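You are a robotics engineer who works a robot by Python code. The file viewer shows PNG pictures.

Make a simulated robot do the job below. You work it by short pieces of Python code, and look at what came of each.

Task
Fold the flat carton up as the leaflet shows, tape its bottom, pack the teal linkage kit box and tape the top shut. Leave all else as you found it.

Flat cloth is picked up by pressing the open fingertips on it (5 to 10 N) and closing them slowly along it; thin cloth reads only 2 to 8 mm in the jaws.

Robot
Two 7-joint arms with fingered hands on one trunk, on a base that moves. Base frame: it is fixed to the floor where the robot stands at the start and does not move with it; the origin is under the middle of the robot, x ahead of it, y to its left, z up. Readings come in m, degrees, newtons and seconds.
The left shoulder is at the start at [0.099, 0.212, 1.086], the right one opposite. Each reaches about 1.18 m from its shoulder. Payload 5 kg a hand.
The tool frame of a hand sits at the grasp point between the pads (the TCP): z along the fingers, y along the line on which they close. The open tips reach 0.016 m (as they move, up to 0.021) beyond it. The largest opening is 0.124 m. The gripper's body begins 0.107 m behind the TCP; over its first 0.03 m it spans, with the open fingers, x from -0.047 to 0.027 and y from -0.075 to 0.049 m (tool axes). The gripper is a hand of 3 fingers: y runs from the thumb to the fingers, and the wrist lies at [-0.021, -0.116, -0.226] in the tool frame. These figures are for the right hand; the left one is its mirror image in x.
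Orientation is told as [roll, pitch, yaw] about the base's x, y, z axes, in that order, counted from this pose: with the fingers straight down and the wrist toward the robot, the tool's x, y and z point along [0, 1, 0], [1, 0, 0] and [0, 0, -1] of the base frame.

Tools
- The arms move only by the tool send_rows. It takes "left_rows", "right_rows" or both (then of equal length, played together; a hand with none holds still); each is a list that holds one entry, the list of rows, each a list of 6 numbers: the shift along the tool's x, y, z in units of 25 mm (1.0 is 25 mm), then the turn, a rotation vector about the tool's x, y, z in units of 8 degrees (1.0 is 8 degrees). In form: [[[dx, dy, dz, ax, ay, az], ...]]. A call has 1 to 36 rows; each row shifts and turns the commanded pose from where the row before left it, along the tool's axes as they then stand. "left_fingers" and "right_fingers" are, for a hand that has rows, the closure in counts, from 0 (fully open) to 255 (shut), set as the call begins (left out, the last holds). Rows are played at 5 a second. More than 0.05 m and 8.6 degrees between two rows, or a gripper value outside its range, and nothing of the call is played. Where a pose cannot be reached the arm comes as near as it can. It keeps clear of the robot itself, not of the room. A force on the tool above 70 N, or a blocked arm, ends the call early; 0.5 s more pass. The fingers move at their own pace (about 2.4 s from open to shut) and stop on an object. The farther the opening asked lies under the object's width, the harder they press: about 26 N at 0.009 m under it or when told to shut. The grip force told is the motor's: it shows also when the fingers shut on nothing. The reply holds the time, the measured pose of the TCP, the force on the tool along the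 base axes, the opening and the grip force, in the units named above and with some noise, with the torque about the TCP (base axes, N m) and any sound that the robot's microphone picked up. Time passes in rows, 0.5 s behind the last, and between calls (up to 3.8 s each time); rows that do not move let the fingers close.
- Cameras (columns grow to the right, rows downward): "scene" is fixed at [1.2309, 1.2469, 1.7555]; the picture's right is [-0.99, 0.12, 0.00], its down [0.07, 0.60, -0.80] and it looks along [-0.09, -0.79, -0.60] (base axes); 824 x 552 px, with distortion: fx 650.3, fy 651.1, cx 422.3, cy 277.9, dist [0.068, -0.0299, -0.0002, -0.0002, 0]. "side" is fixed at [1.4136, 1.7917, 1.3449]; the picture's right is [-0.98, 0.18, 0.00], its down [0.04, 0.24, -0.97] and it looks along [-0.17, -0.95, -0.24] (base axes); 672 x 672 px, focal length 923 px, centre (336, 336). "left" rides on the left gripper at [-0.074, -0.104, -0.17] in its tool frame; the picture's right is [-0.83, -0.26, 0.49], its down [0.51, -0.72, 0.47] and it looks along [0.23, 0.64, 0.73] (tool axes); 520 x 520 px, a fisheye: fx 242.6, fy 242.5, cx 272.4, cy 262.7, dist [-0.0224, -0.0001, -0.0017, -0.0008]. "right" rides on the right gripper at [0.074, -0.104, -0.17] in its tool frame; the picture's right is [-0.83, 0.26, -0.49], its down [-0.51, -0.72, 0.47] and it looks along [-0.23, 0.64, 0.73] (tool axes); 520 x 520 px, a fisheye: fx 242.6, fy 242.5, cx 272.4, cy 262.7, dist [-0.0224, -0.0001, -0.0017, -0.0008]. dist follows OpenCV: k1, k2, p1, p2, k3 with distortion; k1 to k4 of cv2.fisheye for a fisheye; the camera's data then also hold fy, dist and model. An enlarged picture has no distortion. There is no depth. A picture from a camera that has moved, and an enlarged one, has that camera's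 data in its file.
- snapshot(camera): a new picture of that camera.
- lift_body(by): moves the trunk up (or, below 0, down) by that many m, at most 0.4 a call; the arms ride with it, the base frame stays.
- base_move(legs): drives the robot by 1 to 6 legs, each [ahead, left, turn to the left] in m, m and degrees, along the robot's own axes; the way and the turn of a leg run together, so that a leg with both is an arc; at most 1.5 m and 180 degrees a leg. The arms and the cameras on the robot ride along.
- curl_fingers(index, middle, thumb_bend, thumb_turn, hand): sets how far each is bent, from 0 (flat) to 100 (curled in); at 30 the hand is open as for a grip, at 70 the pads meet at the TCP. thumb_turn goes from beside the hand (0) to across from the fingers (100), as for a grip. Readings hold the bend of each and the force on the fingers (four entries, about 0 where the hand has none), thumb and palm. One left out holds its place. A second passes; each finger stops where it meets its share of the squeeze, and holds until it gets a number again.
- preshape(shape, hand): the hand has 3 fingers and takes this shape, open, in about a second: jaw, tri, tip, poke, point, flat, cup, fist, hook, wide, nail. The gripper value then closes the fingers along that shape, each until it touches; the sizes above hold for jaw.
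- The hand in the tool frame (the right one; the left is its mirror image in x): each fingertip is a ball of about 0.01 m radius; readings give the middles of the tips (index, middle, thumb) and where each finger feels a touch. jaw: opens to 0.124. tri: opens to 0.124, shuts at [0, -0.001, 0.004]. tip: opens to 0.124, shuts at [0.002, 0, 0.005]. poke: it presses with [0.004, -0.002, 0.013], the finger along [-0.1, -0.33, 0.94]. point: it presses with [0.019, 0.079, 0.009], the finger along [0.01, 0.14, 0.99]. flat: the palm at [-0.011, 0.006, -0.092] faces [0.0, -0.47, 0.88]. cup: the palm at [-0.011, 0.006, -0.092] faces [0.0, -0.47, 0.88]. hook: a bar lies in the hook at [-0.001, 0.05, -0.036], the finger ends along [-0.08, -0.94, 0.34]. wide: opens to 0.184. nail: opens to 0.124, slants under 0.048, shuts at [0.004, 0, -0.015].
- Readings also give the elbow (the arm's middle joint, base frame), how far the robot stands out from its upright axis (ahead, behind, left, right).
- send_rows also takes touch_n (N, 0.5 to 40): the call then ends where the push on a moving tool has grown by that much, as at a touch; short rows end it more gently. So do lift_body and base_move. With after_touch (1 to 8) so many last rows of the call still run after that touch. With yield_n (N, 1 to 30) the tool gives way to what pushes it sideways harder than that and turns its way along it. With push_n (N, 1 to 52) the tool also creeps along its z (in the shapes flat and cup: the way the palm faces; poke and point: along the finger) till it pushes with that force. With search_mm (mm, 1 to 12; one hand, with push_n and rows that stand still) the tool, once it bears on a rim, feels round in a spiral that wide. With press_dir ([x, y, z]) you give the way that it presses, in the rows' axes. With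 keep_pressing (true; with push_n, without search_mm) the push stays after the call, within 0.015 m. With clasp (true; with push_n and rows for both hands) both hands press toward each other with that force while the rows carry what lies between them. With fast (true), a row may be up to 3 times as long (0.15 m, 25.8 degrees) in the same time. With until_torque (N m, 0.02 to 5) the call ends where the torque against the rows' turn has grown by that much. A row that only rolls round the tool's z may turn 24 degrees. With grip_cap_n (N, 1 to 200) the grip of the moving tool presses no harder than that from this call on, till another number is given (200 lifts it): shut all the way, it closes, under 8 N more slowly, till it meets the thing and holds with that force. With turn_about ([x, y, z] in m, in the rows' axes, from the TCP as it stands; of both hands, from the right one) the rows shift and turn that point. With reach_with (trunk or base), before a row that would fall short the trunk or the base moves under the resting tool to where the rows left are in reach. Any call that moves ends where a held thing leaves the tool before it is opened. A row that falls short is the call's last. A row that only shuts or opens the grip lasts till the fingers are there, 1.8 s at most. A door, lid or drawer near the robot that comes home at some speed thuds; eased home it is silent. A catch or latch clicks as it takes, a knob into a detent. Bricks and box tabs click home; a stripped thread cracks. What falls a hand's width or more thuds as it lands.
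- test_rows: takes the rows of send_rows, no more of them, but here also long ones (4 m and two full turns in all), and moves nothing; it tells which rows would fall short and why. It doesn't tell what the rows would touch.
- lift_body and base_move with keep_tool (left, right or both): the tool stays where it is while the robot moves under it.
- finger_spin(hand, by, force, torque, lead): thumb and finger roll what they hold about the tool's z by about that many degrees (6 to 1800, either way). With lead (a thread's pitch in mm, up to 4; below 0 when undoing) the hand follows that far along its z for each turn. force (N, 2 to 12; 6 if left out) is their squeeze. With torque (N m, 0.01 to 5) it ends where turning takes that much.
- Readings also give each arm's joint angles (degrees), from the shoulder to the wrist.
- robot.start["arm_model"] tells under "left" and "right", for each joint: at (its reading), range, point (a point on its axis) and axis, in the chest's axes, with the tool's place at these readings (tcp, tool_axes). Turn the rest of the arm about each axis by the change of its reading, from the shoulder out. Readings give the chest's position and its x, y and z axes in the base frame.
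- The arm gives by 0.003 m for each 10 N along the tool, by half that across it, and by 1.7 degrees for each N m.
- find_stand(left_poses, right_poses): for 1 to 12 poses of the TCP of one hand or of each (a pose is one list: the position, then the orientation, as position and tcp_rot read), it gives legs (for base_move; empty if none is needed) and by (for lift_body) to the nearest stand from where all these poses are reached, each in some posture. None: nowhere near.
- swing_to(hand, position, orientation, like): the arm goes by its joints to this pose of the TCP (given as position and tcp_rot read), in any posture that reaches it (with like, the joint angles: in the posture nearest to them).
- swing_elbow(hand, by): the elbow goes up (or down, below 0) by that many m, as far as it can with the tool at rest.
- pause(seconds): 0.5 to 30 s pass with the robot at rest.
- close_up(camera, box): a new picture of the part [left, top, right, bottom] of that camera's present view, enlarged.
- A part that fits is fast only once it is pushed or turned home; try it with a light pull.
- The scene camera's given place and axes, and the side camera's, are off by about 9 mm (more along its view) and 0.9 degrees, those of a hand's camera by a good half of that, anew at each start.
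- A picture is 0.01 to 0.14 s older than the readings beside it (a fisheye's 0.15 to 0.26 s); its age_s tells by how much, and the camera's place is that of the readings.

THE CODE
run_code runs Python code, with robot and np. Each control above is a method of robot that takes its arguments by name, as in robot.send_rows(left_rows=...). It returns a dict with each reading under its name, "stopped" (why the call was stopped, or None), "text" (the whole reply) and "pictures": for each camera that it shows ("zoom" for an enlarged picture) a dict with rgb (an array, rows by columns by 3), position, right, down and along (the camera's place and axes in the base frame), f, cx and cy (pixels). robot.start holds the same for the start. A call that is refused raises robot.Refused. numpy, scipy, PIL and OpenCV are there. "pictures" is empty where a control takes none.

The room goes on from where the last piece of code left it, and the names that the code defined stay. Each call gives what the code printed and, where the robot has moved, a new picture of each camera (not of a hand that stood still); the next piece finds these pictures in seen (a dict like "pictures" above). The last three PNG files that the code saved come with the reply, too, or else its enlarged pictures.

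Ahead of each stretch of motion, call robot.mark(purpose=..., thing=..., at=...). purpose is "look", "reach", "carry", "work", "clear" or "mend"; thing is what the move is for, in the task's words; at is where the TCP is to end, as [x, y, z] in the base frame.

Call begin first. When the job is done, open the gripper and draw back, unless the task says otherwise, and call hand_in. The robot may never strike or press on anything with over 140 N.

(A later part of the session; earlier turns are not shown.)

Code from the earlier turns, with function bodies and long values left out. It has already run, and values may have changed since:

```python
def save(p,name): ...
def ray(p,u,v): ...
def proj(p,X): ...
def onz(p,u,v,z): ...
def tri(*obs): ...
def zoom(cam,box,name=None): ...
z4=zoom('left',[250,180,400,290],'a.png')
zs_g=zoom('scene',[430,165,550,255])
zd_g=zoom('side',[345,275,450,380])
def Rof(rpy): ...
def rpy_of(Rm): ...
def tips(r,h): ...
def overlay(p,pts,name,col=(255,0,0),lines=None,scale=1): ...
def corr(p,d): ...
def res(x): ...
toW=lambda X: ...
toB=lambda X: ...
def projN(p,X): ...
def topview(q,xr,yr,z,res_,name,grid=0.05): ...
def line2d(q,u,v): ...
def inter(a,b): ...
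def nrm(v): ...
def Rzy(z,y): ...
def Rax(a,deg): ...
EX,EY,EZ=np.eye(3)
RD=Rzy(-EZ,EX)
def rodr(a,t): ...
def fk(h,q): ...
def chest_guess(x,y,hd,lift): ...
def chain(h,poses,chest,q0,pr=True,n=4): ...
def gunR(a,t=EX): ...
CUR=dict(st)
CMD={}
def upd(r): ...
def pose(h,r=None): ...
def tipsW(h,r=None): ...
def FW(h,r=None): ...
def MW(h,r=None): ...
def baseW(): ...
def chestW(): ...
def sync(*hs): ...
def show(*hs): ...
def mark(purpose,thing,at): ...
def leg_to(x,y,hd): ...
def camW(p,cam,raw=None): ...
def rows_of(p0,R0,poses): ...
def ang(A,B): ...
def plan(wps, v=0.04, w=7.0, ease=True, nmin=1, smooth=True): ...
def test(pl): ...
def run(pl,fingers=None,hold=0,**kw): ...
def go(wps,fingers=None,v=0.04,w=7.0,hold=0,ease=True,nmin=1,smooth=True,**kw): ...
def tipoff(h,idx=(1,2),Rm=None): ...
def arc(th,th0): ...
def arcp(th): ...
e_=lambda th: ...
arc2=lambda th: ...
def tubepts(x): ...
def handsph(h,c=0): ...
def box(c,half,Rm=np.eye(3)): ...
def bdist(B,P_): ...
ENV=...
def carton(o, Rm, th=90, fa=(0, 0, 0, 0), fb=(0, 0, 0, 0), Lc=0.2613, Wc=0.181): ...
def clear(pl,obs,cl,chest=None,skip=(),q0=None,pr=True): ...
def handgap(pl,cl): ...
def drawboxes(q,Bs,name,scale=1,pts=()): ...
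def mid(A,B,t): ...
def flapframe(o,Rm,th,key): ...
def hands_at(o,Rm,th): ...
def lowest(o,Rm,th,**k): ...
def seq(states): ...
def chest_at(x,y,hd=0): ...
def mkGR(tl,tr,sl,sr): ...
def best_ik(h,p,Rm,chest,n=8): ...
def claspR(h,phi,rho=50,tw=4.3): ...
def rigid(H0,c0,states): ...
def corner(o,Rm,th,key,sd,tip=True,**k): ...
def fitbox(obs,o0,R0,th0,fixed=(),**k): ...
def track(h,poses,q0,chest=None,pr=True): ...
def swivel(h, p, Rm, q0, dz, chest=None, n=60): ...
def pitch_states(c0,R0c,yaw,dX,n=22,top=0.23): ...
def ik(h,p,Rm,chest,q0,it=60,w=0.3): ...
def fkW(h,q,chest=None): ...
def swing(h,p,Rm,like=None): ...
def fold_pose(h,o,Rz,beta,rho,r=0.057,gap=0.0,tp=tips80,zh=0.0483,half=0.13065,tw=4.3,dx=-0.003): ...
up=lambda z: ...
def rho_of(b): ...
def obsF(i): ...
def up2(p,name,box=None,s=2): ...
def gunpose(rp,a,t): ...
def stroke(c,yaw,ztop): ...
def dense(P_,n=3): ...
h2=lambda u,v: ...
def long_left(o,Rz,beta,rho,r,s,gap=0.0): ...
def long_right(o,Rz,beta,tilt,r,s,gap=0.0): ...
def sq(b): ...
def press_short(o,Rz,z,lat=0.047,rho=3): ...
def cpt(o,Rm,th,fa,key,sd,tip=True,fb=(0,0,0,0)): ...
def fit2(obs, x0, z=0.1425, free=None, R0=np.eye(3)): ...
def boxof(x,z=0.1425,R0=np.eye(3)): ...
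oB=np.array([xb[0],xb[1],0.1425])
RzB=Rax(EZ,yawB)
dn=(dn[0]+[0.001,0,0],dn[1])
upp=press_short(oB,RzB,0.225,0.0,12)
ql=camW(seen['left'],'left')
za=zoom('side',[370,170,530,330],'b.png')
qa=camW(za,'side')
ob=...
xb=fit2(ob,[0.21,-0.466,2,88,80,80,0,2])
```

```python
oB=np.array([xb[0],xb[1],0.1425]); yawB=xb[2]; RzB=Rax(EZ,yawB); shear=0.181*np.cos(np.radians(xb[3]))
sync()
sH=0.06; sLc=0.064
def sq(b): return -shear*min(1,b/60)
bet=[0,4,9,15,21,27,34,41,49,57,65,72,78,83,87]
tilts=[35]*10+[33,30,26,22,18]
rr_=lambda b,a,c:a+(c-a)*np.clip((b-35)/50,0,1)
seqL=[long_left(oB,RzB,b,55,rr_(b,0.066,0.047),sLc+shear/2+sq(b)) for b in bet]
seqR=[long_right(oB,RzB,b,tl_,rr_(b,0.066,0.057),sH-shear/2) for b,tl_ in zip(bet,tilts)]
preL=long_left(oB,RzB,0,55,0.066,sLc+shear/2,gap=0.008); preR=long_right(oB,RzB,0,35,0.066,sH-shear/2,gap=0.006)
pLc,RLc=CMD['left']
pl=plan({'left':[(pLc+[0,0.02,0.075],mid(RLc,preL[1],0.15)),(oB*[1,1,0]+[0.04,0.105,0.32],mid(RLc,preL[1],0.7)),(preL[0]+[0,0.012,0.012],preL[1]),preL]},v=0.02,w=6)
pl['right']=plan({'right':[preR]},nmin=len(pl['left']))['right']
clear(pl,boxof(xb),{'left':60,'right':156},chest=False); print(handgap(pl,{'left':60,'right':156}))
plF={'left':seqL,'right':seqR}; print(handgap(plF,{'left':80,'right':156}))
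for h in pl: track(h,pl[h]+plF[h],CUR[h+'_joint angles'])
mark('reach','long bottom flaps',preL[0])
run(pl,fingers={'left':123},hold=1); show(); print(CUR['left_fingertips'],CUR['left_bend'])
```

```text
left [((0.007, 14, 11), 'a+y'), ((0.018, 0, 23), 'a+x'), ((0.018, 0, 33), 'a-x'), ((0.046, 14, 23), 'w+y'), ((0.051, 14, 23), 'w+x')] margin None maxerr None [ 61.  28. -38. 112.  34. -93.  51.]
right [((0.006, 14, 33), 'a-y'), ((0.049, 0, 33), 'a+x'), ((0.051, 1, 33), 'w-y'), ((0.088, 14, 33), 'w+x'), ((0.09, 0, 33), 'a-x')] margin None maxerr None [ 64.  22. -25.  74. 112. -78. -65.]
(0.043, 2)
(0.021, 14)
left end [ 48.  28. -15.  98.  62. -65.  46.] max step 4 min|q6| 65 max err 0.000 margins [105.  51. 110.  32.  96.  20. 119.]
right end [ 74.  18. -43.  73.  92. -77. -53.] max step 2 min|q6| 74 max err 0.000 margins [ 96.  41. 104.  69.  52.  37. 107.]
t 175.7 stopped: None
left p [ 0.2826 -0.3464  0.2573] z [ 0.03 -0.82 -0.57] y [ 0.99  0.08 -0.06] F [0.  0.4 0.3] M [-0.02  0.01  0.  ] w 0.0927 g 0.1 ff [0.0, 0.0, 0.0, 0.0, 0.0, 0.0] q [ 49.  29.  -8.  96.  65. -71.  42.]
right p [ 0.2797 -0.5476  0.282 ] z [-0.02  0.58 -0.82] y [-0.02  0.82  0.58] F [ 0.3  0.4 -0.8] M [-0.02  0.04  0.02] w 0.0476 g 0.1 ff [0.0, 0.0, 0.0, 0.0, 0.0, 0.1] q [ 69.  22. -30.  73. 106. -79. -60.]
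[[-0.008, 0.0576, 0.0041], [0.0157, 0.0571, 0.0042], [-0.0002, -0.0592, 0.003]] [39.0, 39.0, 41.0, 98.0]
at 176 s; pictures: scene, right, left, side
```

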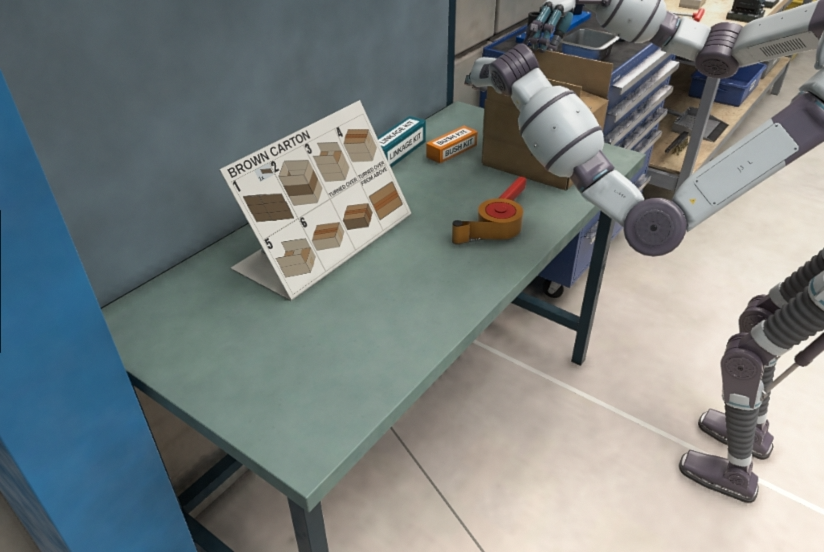

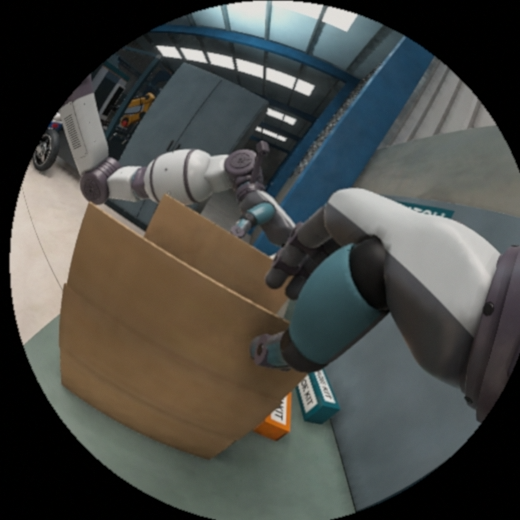

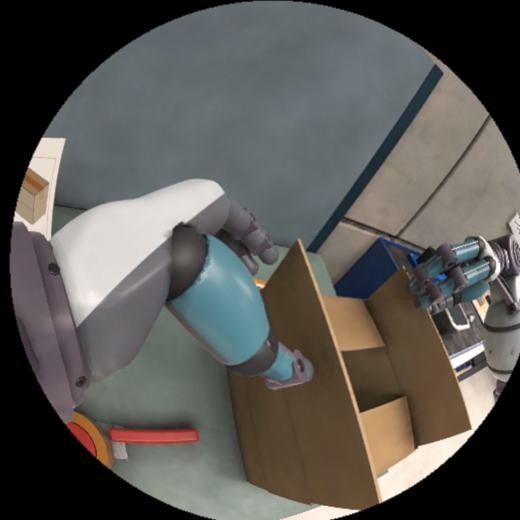

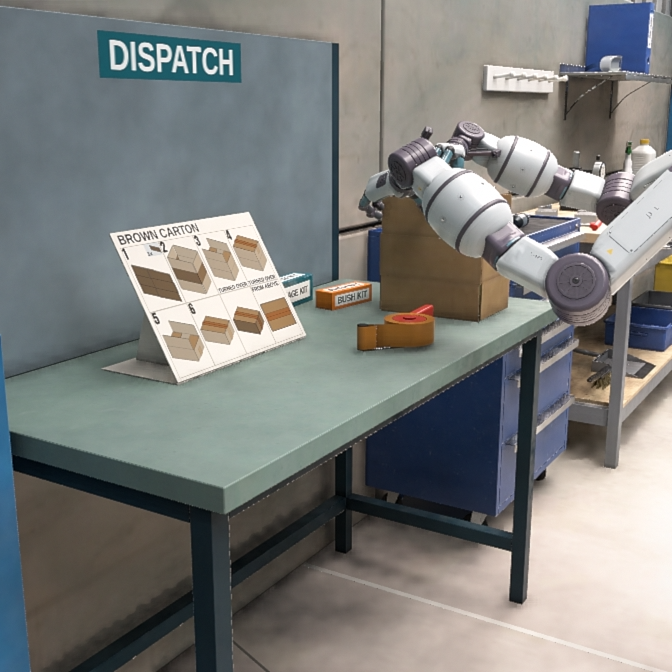

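```python
mark('work','long bottom flaps',seqR[-1][0])
r=run({h:plF[h][:9] for h in plF},fingers={'left':138},touch_n=14); show()
```

```text
STOPPED stopped in row 8 (left hand): the force on the tool changed by as much as was asked; the commanded pose now lies on the row's line, as far along as the tool got
t 178.3 stopped: stopped in row 8 (left hand): the force on the tool changed by as much as was asked; the commanded pose now lies on the row's line, as far along as the tool got
left p [ 0.2825 -0.3798  0.258 ] z [ 0.02 -0.82 -0.57] y [ 1.    0.07 -0.06] F [-0.6  8.7  1.4] M [ 0.02  0.07 -0.19] w 0.0792 g 2.4 ff [2.1, 0.0, 0.1, 0.0, 5.2, 0.0] q [ 49.  27. -10.  98.  63. -70.  44.]
right p [ 0.2818 -0.5144  0.2805] z [-0.02  0.56 -0.83] y [-0.02  0.83  0.56] F [ 1.1 -7.1 -1.6] M [-0.17 -0.04  0.02] w 0.0476 g 0.0 ff [0.1, 0.0, 0.1, 0.0, 6.3, 0.1] q [ 70.  20. -32.  73. 103. -77. -59.]
at 178 s; pictures: scene, right, left, side
```

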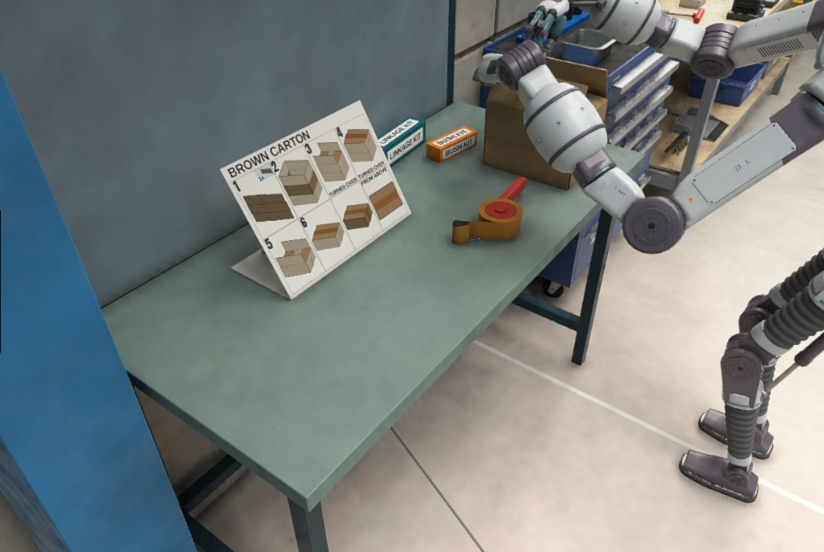

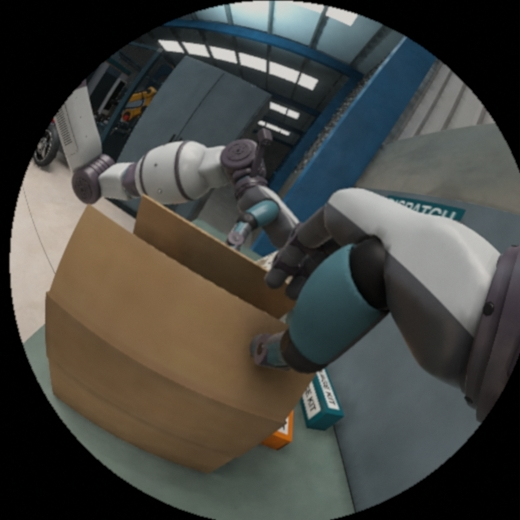

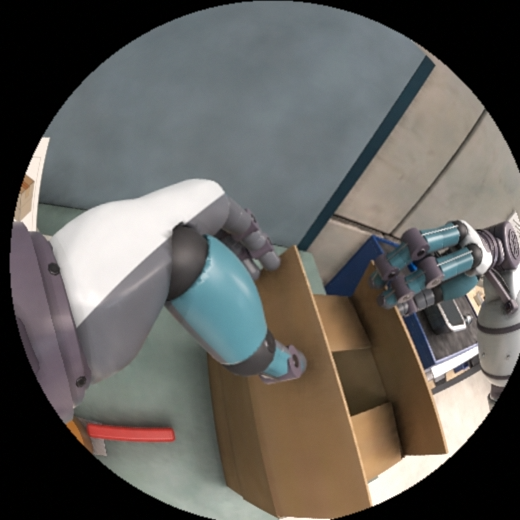

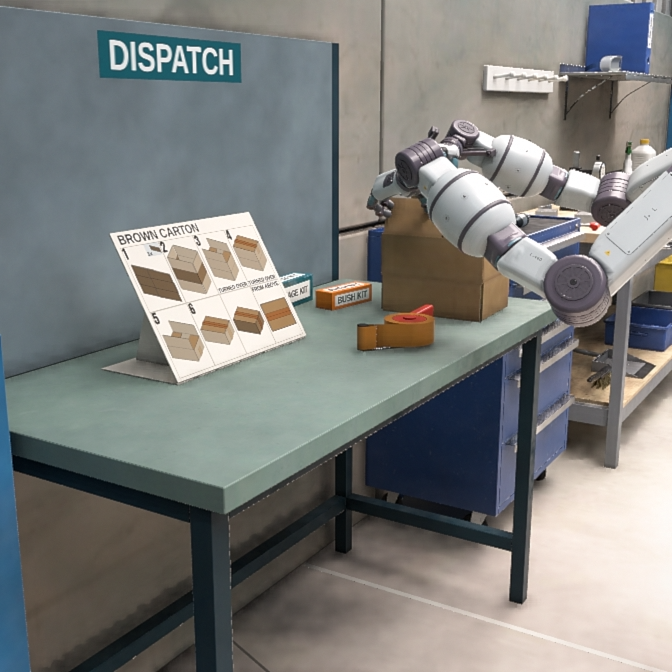

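```python
za=zoom('left',[330,385,450,505],'a.png'); zb=zoom('left',[290,260,400,370],'b.png')
zc=zoom('side',[450,215,530,295],'c.png')
print(tipsW('left'),tipsW('right'))
```

```text
[[ 0.3319 -0.3848  0.2591]
 [ 0.3322 -0.3717  0.2386]
 [ 0.2309 -0.384   0.2569]] [[ 0.2734 -0.4845  0.2953]
 [ 0.296  -0.4833  0.2955]
 [ 0.2823 -0.5399  0.2589]]
at 178 s; pictures: a.png, b.png, c.png
```

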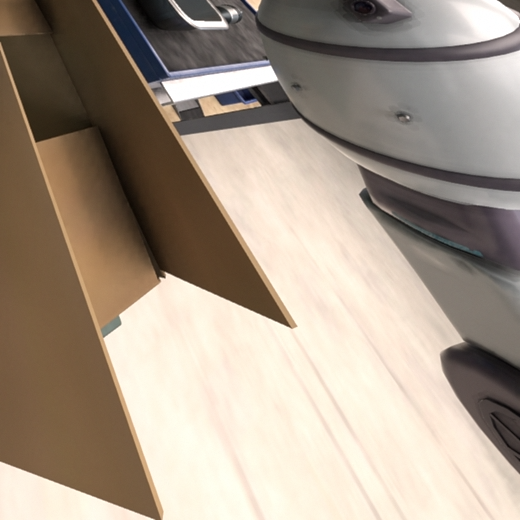

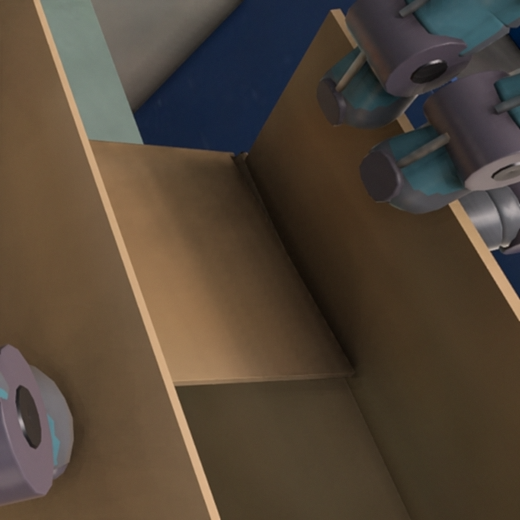

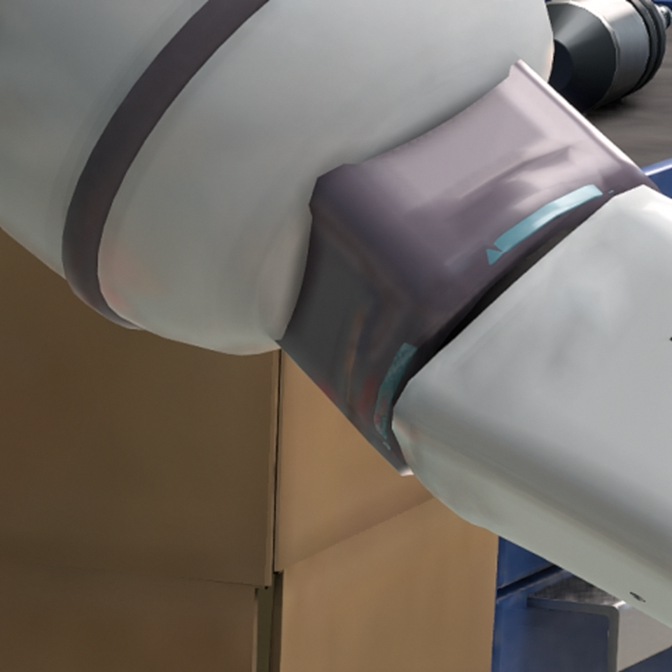

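```python
bb=[27,31,35,39,43,48,53]
plG={'left':[long_left(oB,RzB,b,55,rr_(b,0.066,0.047),sLc+shear/2+sq(b)) for b in bb],'right':[long_right(oB,RzB,b,35,rr_(b,0.066,0.057),sH-shear/2) for b in bb]}
r=run(plG,touch_n=14); show(); print(tipsW('left'),tipsW('right'))
```

```text
t 180.3 stopped: None
left p [ 0.2797 -0.4024  0.25  ] z [ 0.04 -0.82 -0.58] y [ 1.    0.07 -0.04] F [1.  5.  8.9] M [ 0.17 -0.32  0.14] w 0.0816 g 0.5 ff [0.1, 8.4, 0.0, 0.0, 1.8, 0.0] q [ 48.  26. -11.  99.  60. -69.  44.]
right p [ 0.2762 -0.4837  0.2686] z [-0.02  0.58 -0.82] y [-0.02  0.81  0.58] F [-0.  -4.3  2.8] M [-0.2   0.02  0.  ] w 0.0459 g 0.0 ff [0.0, 0.0, 0.0, 0.0, 5.8, 0.0] q [ 69.  18. -32.  74. 102. -75. -59.]
[[ 0.3312 -0.4064  0.2529]
 [ 0.3291 -0.3929  0.2335]
 [ 0.2277 -0.4093  0.2497]] [[ 0.2678 -0.4542  0.2842]
 [ 0.2904 -0.453   0.2844]
 [ 0.2758 -0.505   0.2493]]
at 180 s; pictures: scene, right, left, side
```

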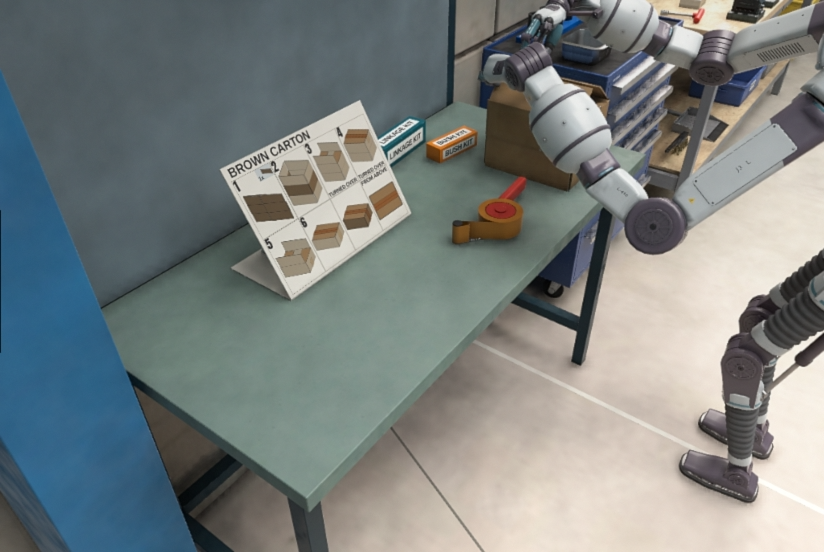

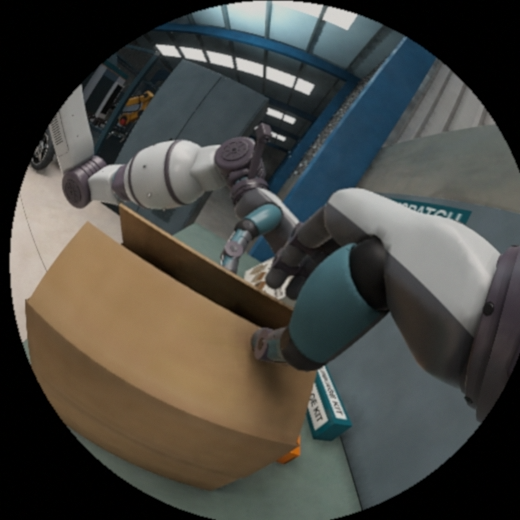

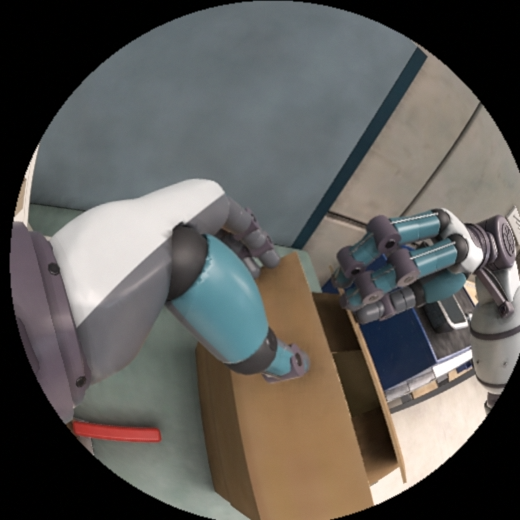

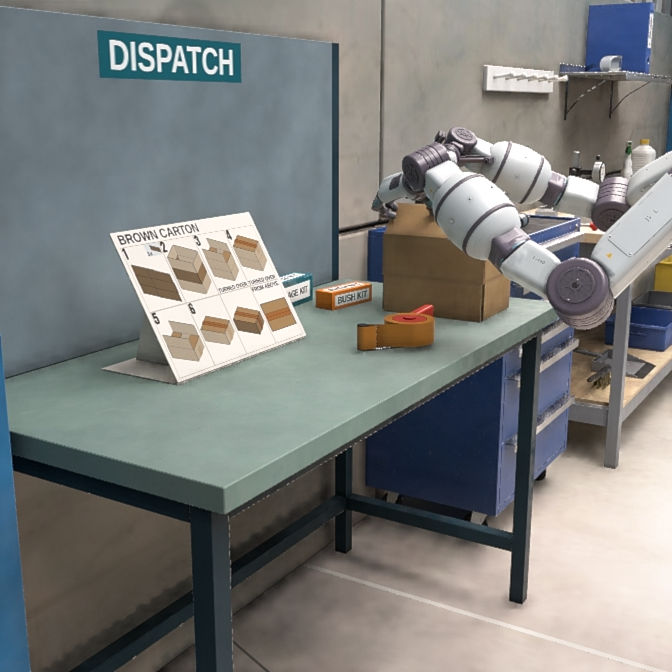

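```python
bb=[58,64,70,75,80,84,87]; tt=[35,34,32,29,25,21,17]
plG={'left':[long_left(oB,RzB,b,55,np.interp(b,[53,87],[0.061,0.055]),sLc+shear/2+sq(b)) for b in bb],'right':[long_right(oB,RzB,b,t_,rr_(b,0.066,0.057),sH-shear/2) for b,t_ in zip(bb,tt)]}
print(handgap(plG,{'left':90,'right':156}))
r=run(plG,hold=1,touch_n=14); show(); print(tipsW('left'),tipsW('right'))
za=zoom('side',[370,170,530,330],'b.png')
```

```text
(0.017, 6)
t 182.7 stopped: None
left p [ 0.2795 -0.4206  0.2327] z [ 0.04 -0.82 -0.57] y [ 1.    0.07 -0.04] F [0.9 2.8 8.3] M [ 0.08 -0.51  0.16] w 0.0835 g 0.0 ff [0.1, 9.1, 0.1, 0.0, 0.1, 0.0] q [ 47.  24. -12.  99.  59. -67.  44.]
right p [ 0.2744 -0.4628  0.2296] z [-0.01  0.3  -0.95] y [-0.03  0.95  0.3 ] F [-1.  -1.1  4.1] M [-0.19  0.03 -0.02] w 0.0474 g 0.0 ff [0.0, 0.1, 0.0, 0.0, 4.0, 0.1] q [ 74.  17. -42.  73.  91. -78. -52.]
[[ 0.331  -0.4247  0.2359]
 [ 0.3299 -0.4119  0.2147]
 [ 0.2263 -0.4278  0.2332]] [[ 0.2658 -0.43    0.2353]
 [ 0.2883 -0.4287  0.2352]
 [ 0.2751 -0.4954  0.2159]]
at 183 s; pictures: scene, right, left, side, b.png
```

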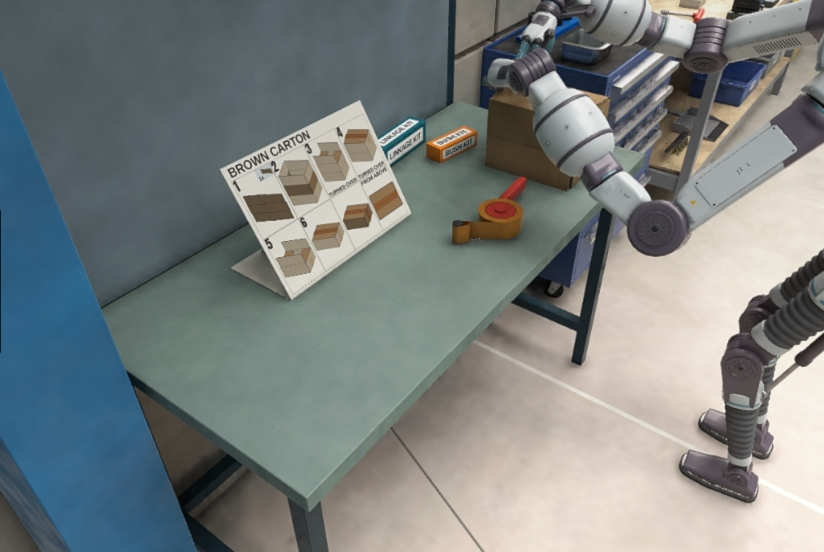

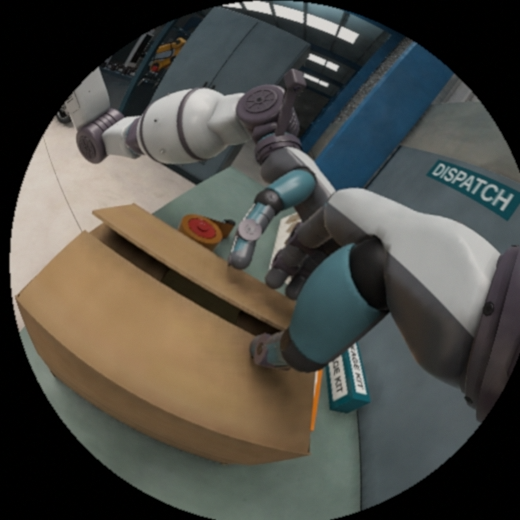

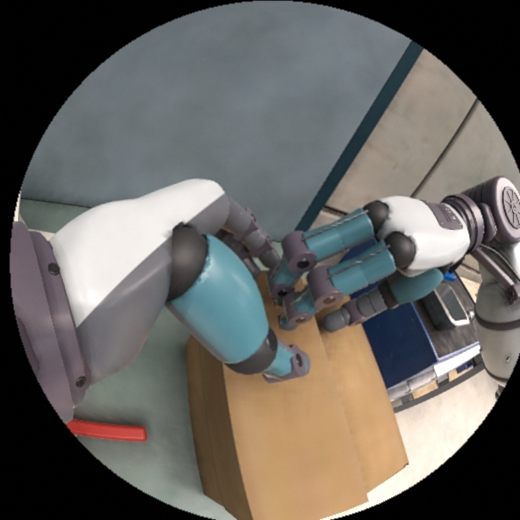

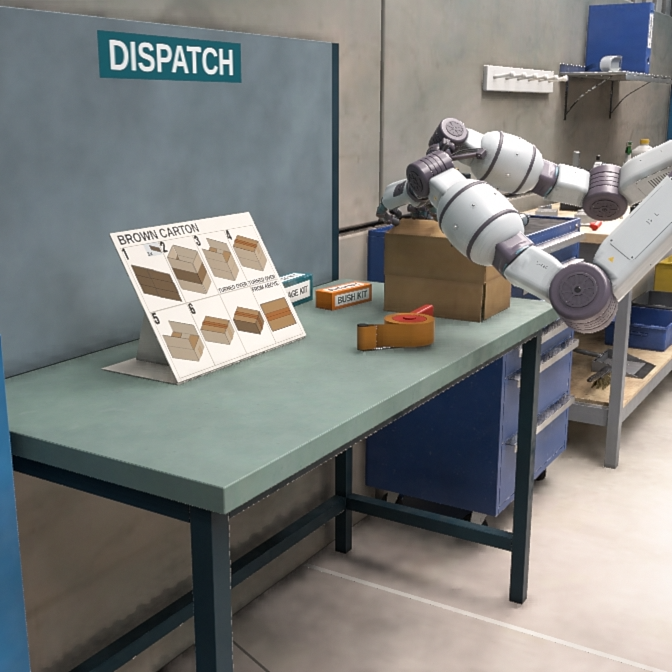

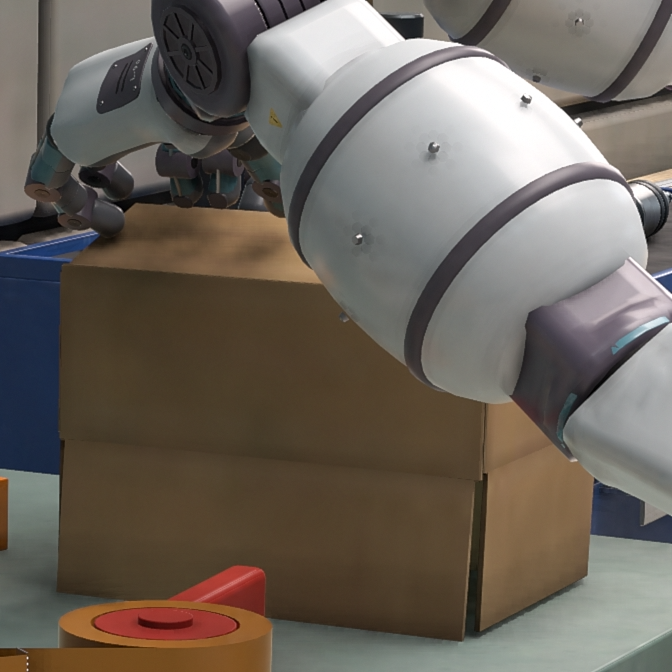

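```python
hold=long_right(oB,RzB,90,0,0.057,sH-shear/2); print(hold[0],CMD['right'][0],pose('right')[0])
hold=(np.array([hold[0][0],hold[0][1],0.2125]),hold[1])
pLc,RLc=CMD['left']
pl=plan({'right':[hold]},v=0.005,w=3,ease=False)
n=len(pl['right']); pl['left']=[(pLc,RLc)]*(n-2)+[(pLc+[0,0.002,0.003],RLc),(pLc+[0,0.006,0.008],RLc)]
print(n,handgap(pl,{'left':90,'right':156}))
mark('work','long bottom flaps',hold[0])
r=run(pl,touch_n=18)
mark('clear','long bottom flaps',pLc+[-0.02,0.06,0.03])
r=go({'left':[(pLc+[-0.005,0.03,0.022],RLc),(pLc+[-0.02,0.07,0.03],RLc)]},v=0.015,hold=1); show(); print(tipsW('right'),CUR.get('right_touch'))
za=zoom('side',[370,170,530,330],'b.png')
```

```text
[ 0.2769 -0.4632  0.2108] [ 0.277  -0.4666  0.2237] [ 0.2744 -0.4628  0.2296]
6 (0.015, 4)
t 187.1 stopped: None
left p [ 0.2607 -0.3542  0.2569] z [ 0.02 -0.82 -0.58] y [ 1.    0.07 -0.06] F [ 0.1 -0.2  0.6] M [-0.02  0.01 -0.01] w 0.0834 g 0.1 ff [0.0, 0.0, 0.0, 0.0, 0.0, 0.0] q [ 46.  29.  -8. 100.  65. -71.  43.]
right p [ 0.2753 -0.4582  0.2197] z [ 0.    0.02 -1.  ] y [-0.03  1.    0.02] F [ 0.3  2.2 10.1] M [ 0.13 -0.01  0.03] w 0.0466 g 0.5 ff [2.6, 3.9, 0.0, 0.1, 3.3, 0.0] q [ 81.  15. -51.  71.  83. -83. -45.]
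[[ 0.2664 -0.4266  0.2165]
 [ 0.2898 -0.4241  0.2164]
 [ 0.2756 -0.4899  0.2152]] [[0.0134, 0.0344, 0.0157], [-0.0107, 0.031, 0.0151], [0.0048, -0.0371, 0.0161]]
at 187 s; pictures: scene, right, left, side, b.png
```

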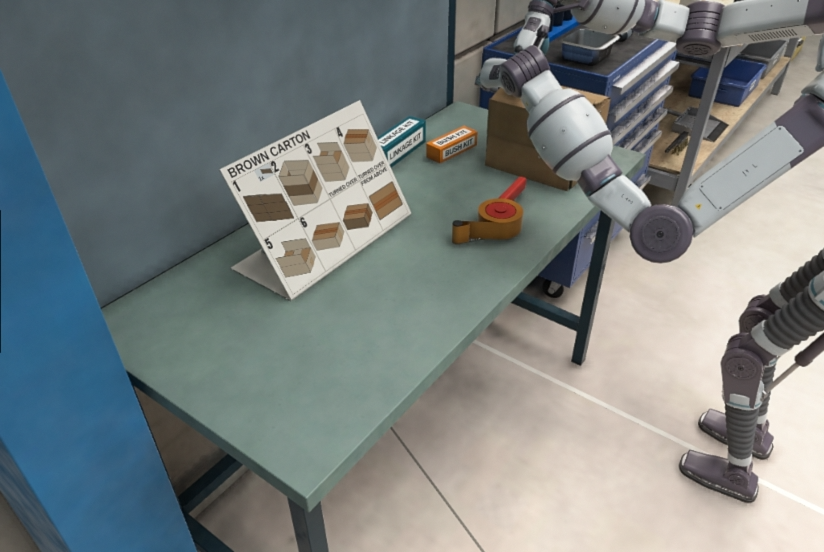

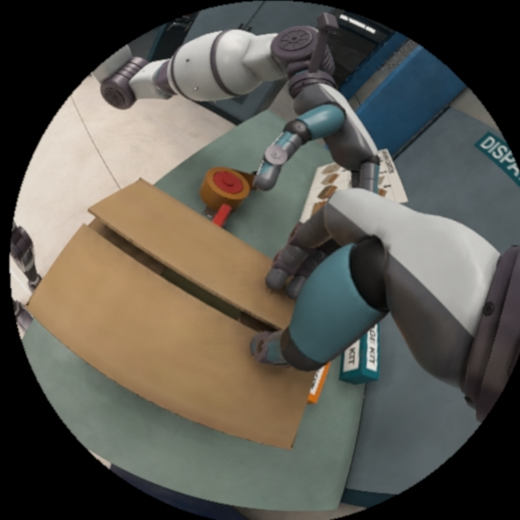

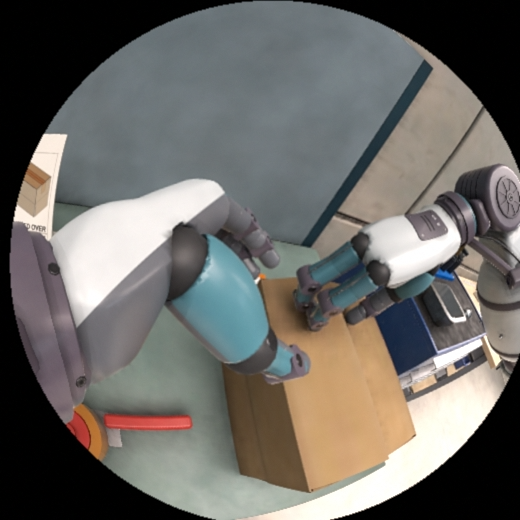

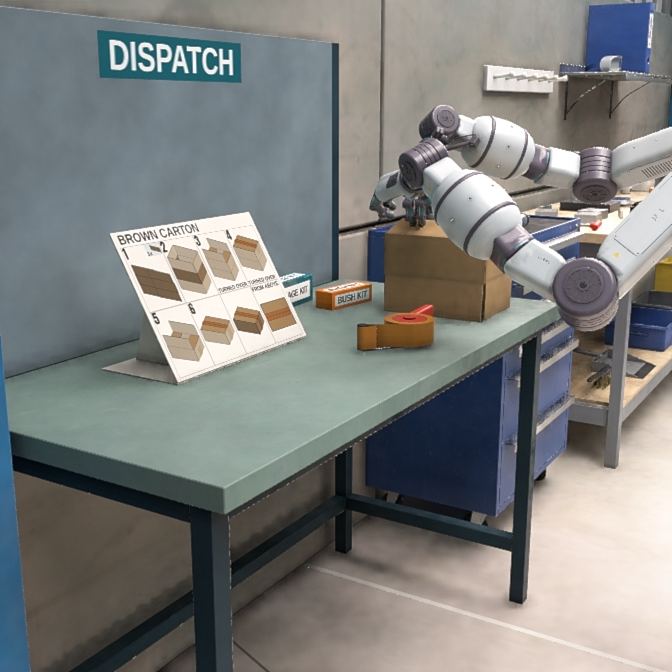

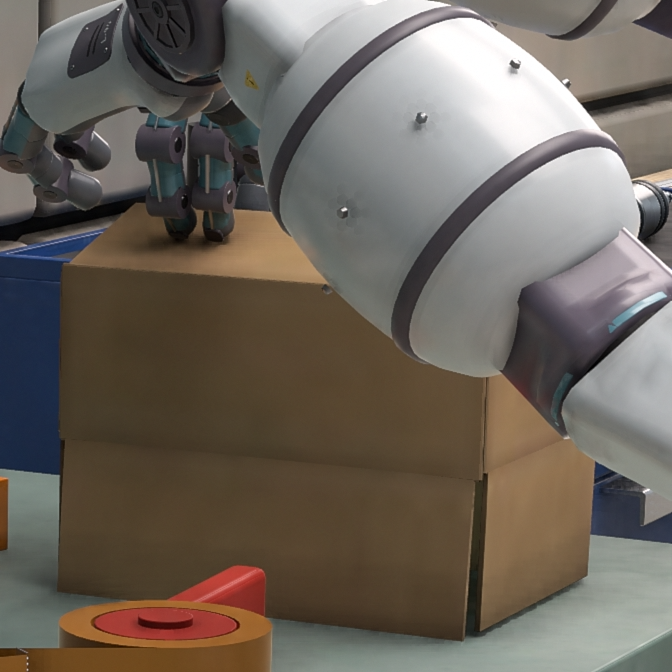

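```python
p,Rm=CMD['right']
mark('work','long bottom flaps',p+[0,-0.005,-0.012])
r=go({'right':[(p+[0,-0.005,-0.012],Rax(EX,-2)@Rm)]},v=0.002,ease=False,hold=2,touch_n=9); show('right'); print(tipsW('right'),CUR.get('right_touch'))
za=zoom('right',[20,160,320,460],'a.png')
zb=zoom('side',[370,170,530,330],'b.png')
```

```text
t 189.1 stopped: None
right p [ 0.2746 -0.4629  0.2099] z [ 0.   -0.02 -1.  ] y [-0.03  1.   -0.02] F [ 0.1  3.3 12. ] M [0.14 0.02 0.01] w 0.0472 g 0.9 ff [4.0, 3.9, 0.1, 0.1, 4.2, 0.1] q [ 81.  15. -52.  71.  82. -84. -46.]
[[ 0.2649 -0.4303  0.2046]
 [ 0.2882 -0.4286  0.2042]
 [ 0.2752 -0.4946  0.2081]] [[0.0138, 0.0337, 0.016], [-0.0104, 0.0307, 0.0157], [0.0048, -0.0366, 0.016]]
at 189 s; pictures: scene, right, side, a.png, b.png
```

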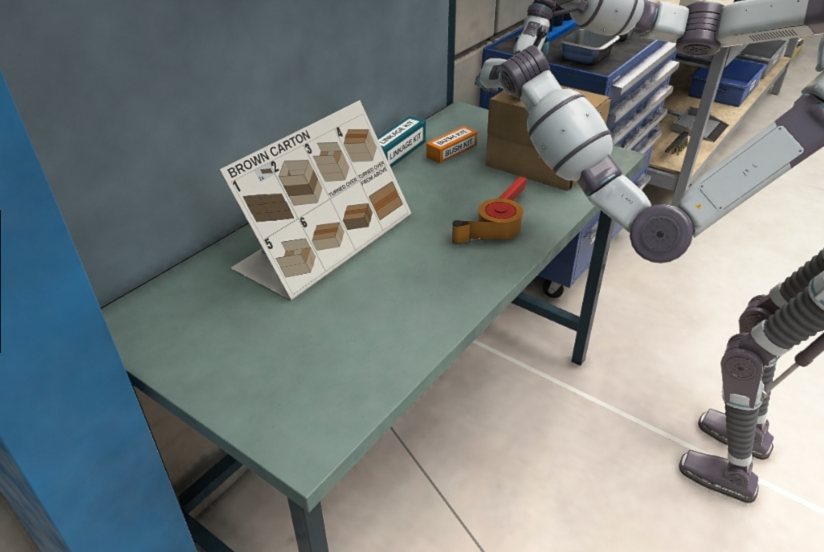

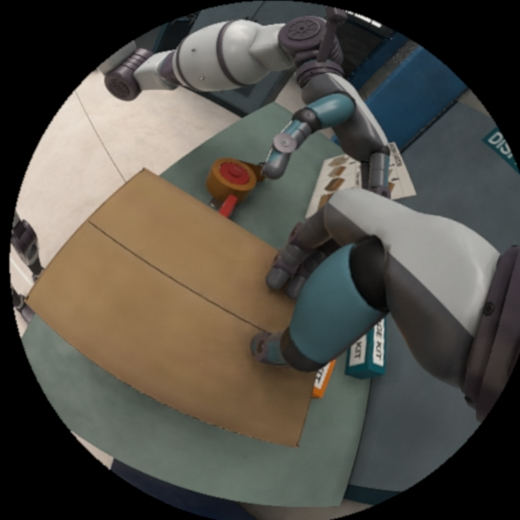

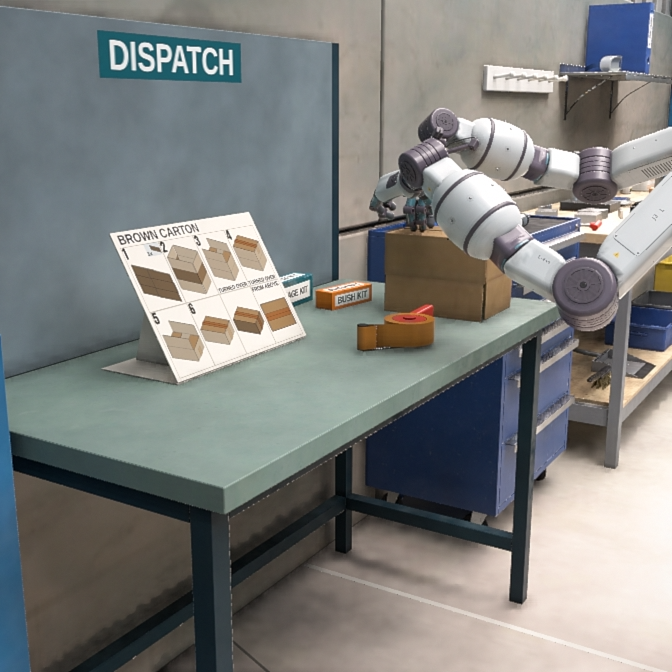

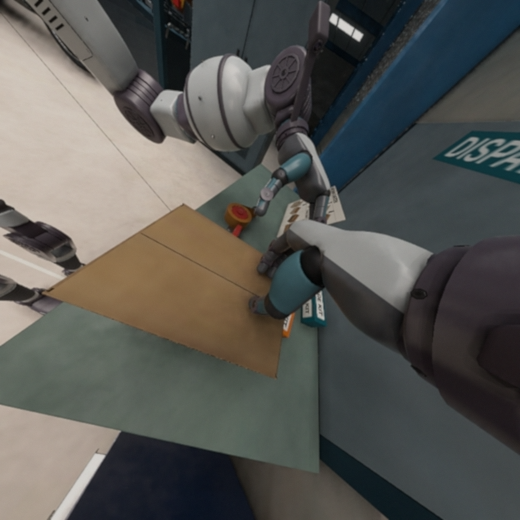

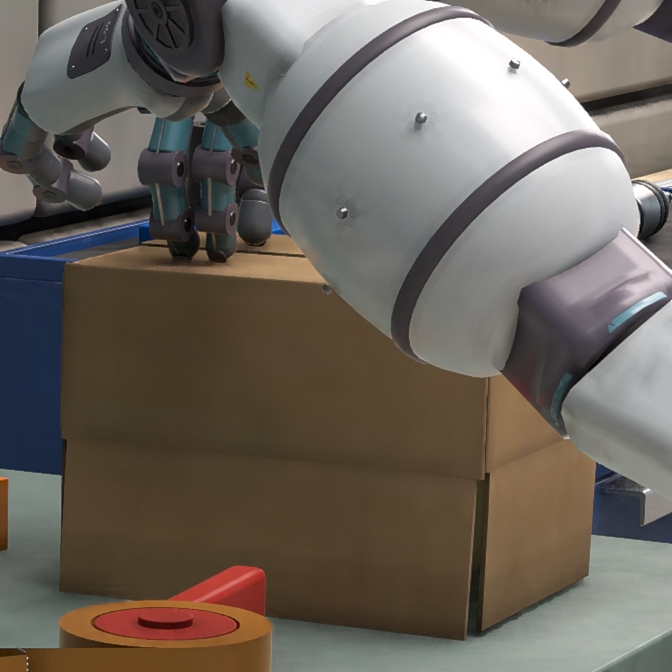

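```python
qr=camW(seen['right'],'right')
topview(qr,(0.05,0.38),(-0.6,-0.33),0.195,0.0004,'a.png',0.02)
qs,qd_=camW(zs_g,'scene'),camW(zd_g,'side')
print('handle top end',tri((qs,597,72),(qd_,527,191)),tri((qs,629,83),(qd_,562,199)))
q4=camW(z4,'left'); print('end lower near corner',tri((qs,626,140),(q4,459,247)),'upper',tri((qs,629,85),(q4,457,214)))
Rg=Rax(EZ,4.5)@RD; pg=np.array([0.1745,-0.202,0.033])
sync('left')
pl=plan({'left':[([0.21,-0.27,0.21],mid(CMD['left'][1],Rg,0.6)),(pg+[0,0,0.075],Rg)]},v=0.03)
track('left',pl['left']+[(pg,Rg)],CUR['left_joint angles']); clear(pl,{**ENV,**carton(oB,RzB,90,fa=(90,)*4)},{'left':120},chest=False)
mark('reach','tape gun',pg)
run(pl,fingers={'left':178},hold=1); show('left'); print(tipsW('left'))
zb=zoom('left',[200,250,380,430],'b.png')
```

```text
handle top end (array([ 0.1888, -0.3021,  0.0464]), [0.0008, 0.0008]) (array([ 0.1752, -0.3047,  0.0445]), [0.0001, 0.0001])
end lower near corner (array([ 0.176 , -0.3083,  0.0149]), [0.0005, 0.0005]) upper (array([ 0.1784, -0.3094,  0.0413]), [0.0012, 0.0012])
left end [ 37.  47. -27. 108.  31. -72.  36.] max step 7 min|q6| 72 max err 0.000 margins [103.  53. 120.  32. 100.  34. 129.]
left [((0.037, 10, 23), 'gunroll'), ((0.044, 0, 23), 'a+y'), ((0.044, 0, 23), 'w+y'), ((0.049, 0, 23), 'a+x'), ((0.055, 10, 33), 'gunh')] margin None maxerr None [ 46.  29.  -8. 100.  65. -71.  43.]
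t 191.8 stopped: None
left p [ 0.1738 -0.201   0.1078] z [ 0.  0. -1.] y [1.   0.08 0.  ] F [ 0.3 -0.1 -0.5] M [0.01 0.02 0.02] w 0.0553 g 0.0 ff [0.0, 0.0, 0.0, 0.0, 0.0, 0.0] q [ 40.  48. -23. 112.  35. -79.  36.]
[[ 0.2127 -0.2064  0.1026]
 [ 0.2101 -0.1831  0.1034]
 [ 0.135  -0.2041  0.1038]]
at 192 s; pictures: scene, left, side, a.png, b.png
```

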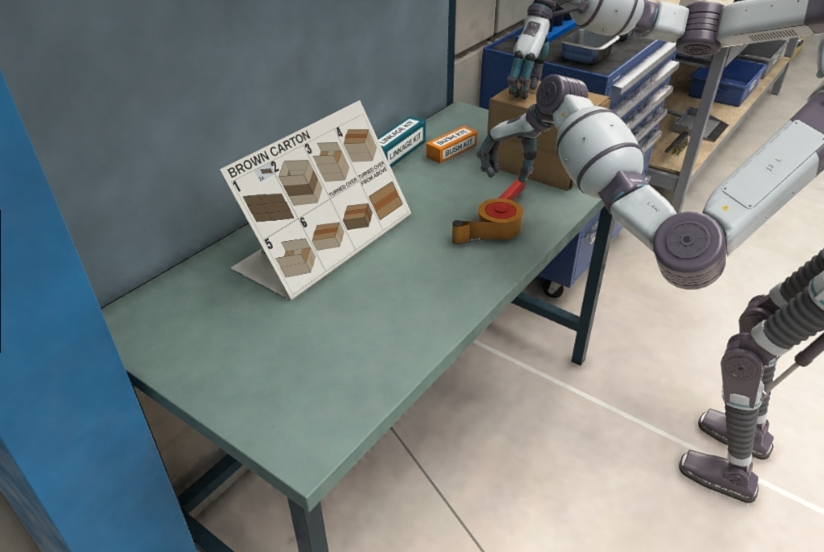

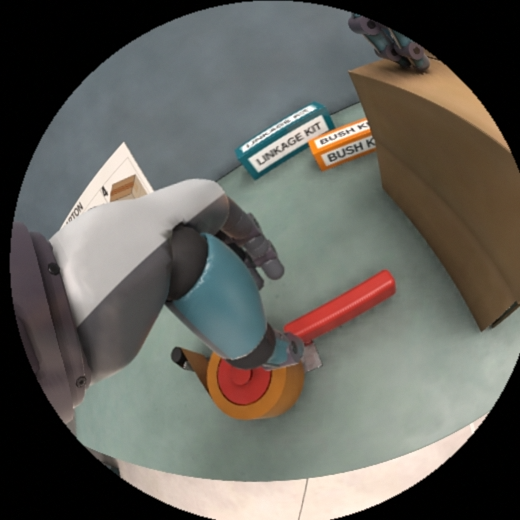

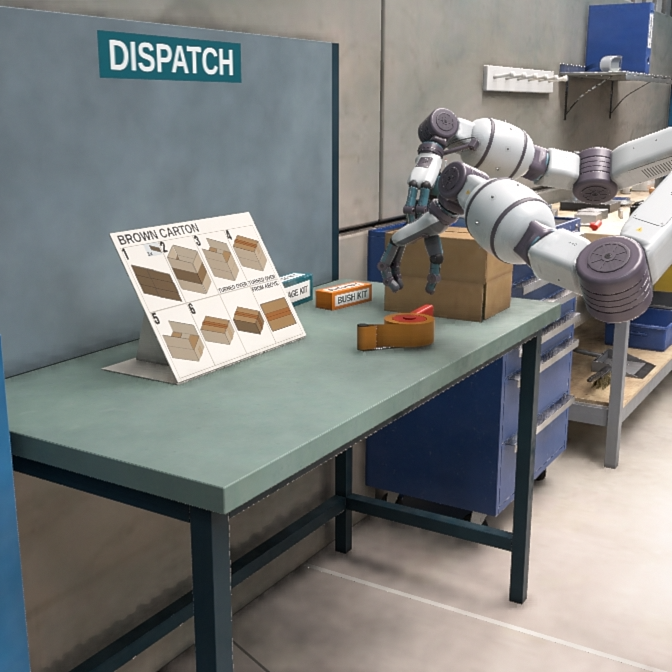

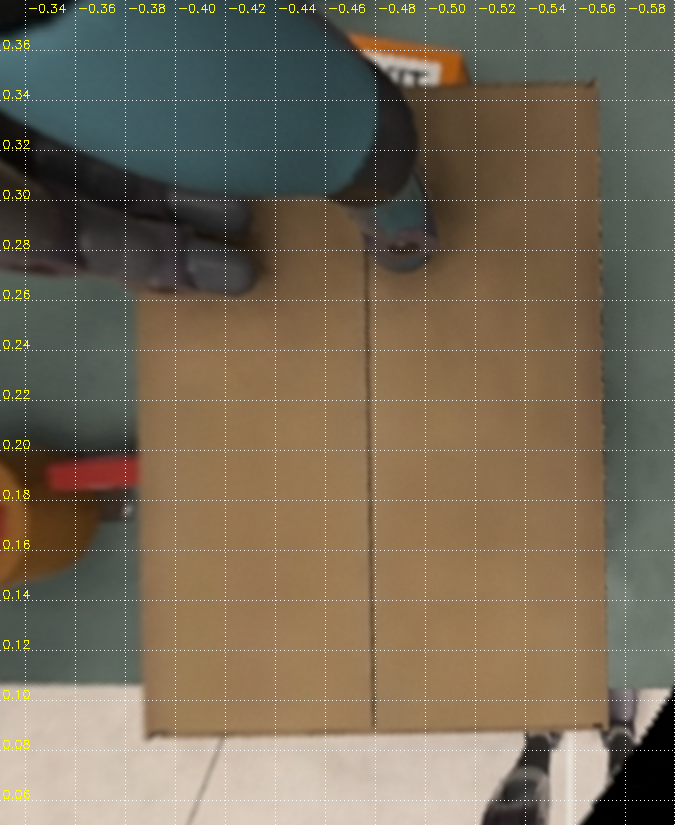

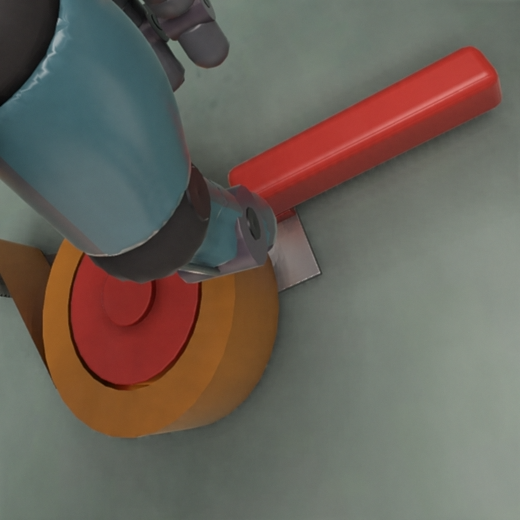

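```python
topview(camW(zb,'left'),(0.08,0.24),(-0.33,-0.05),0.045,0.0003,'a.png',0.02)
zc=zoom('left',[160,335,230,405],'b.png'); qc=camW(zc,'left')
print('roller pred',proj(qc,[0.196,-0.012,0.0555]))
```

```text
roller pred [199.1967 128.2196]
at 192 s; pictures: a.png, b.png
```

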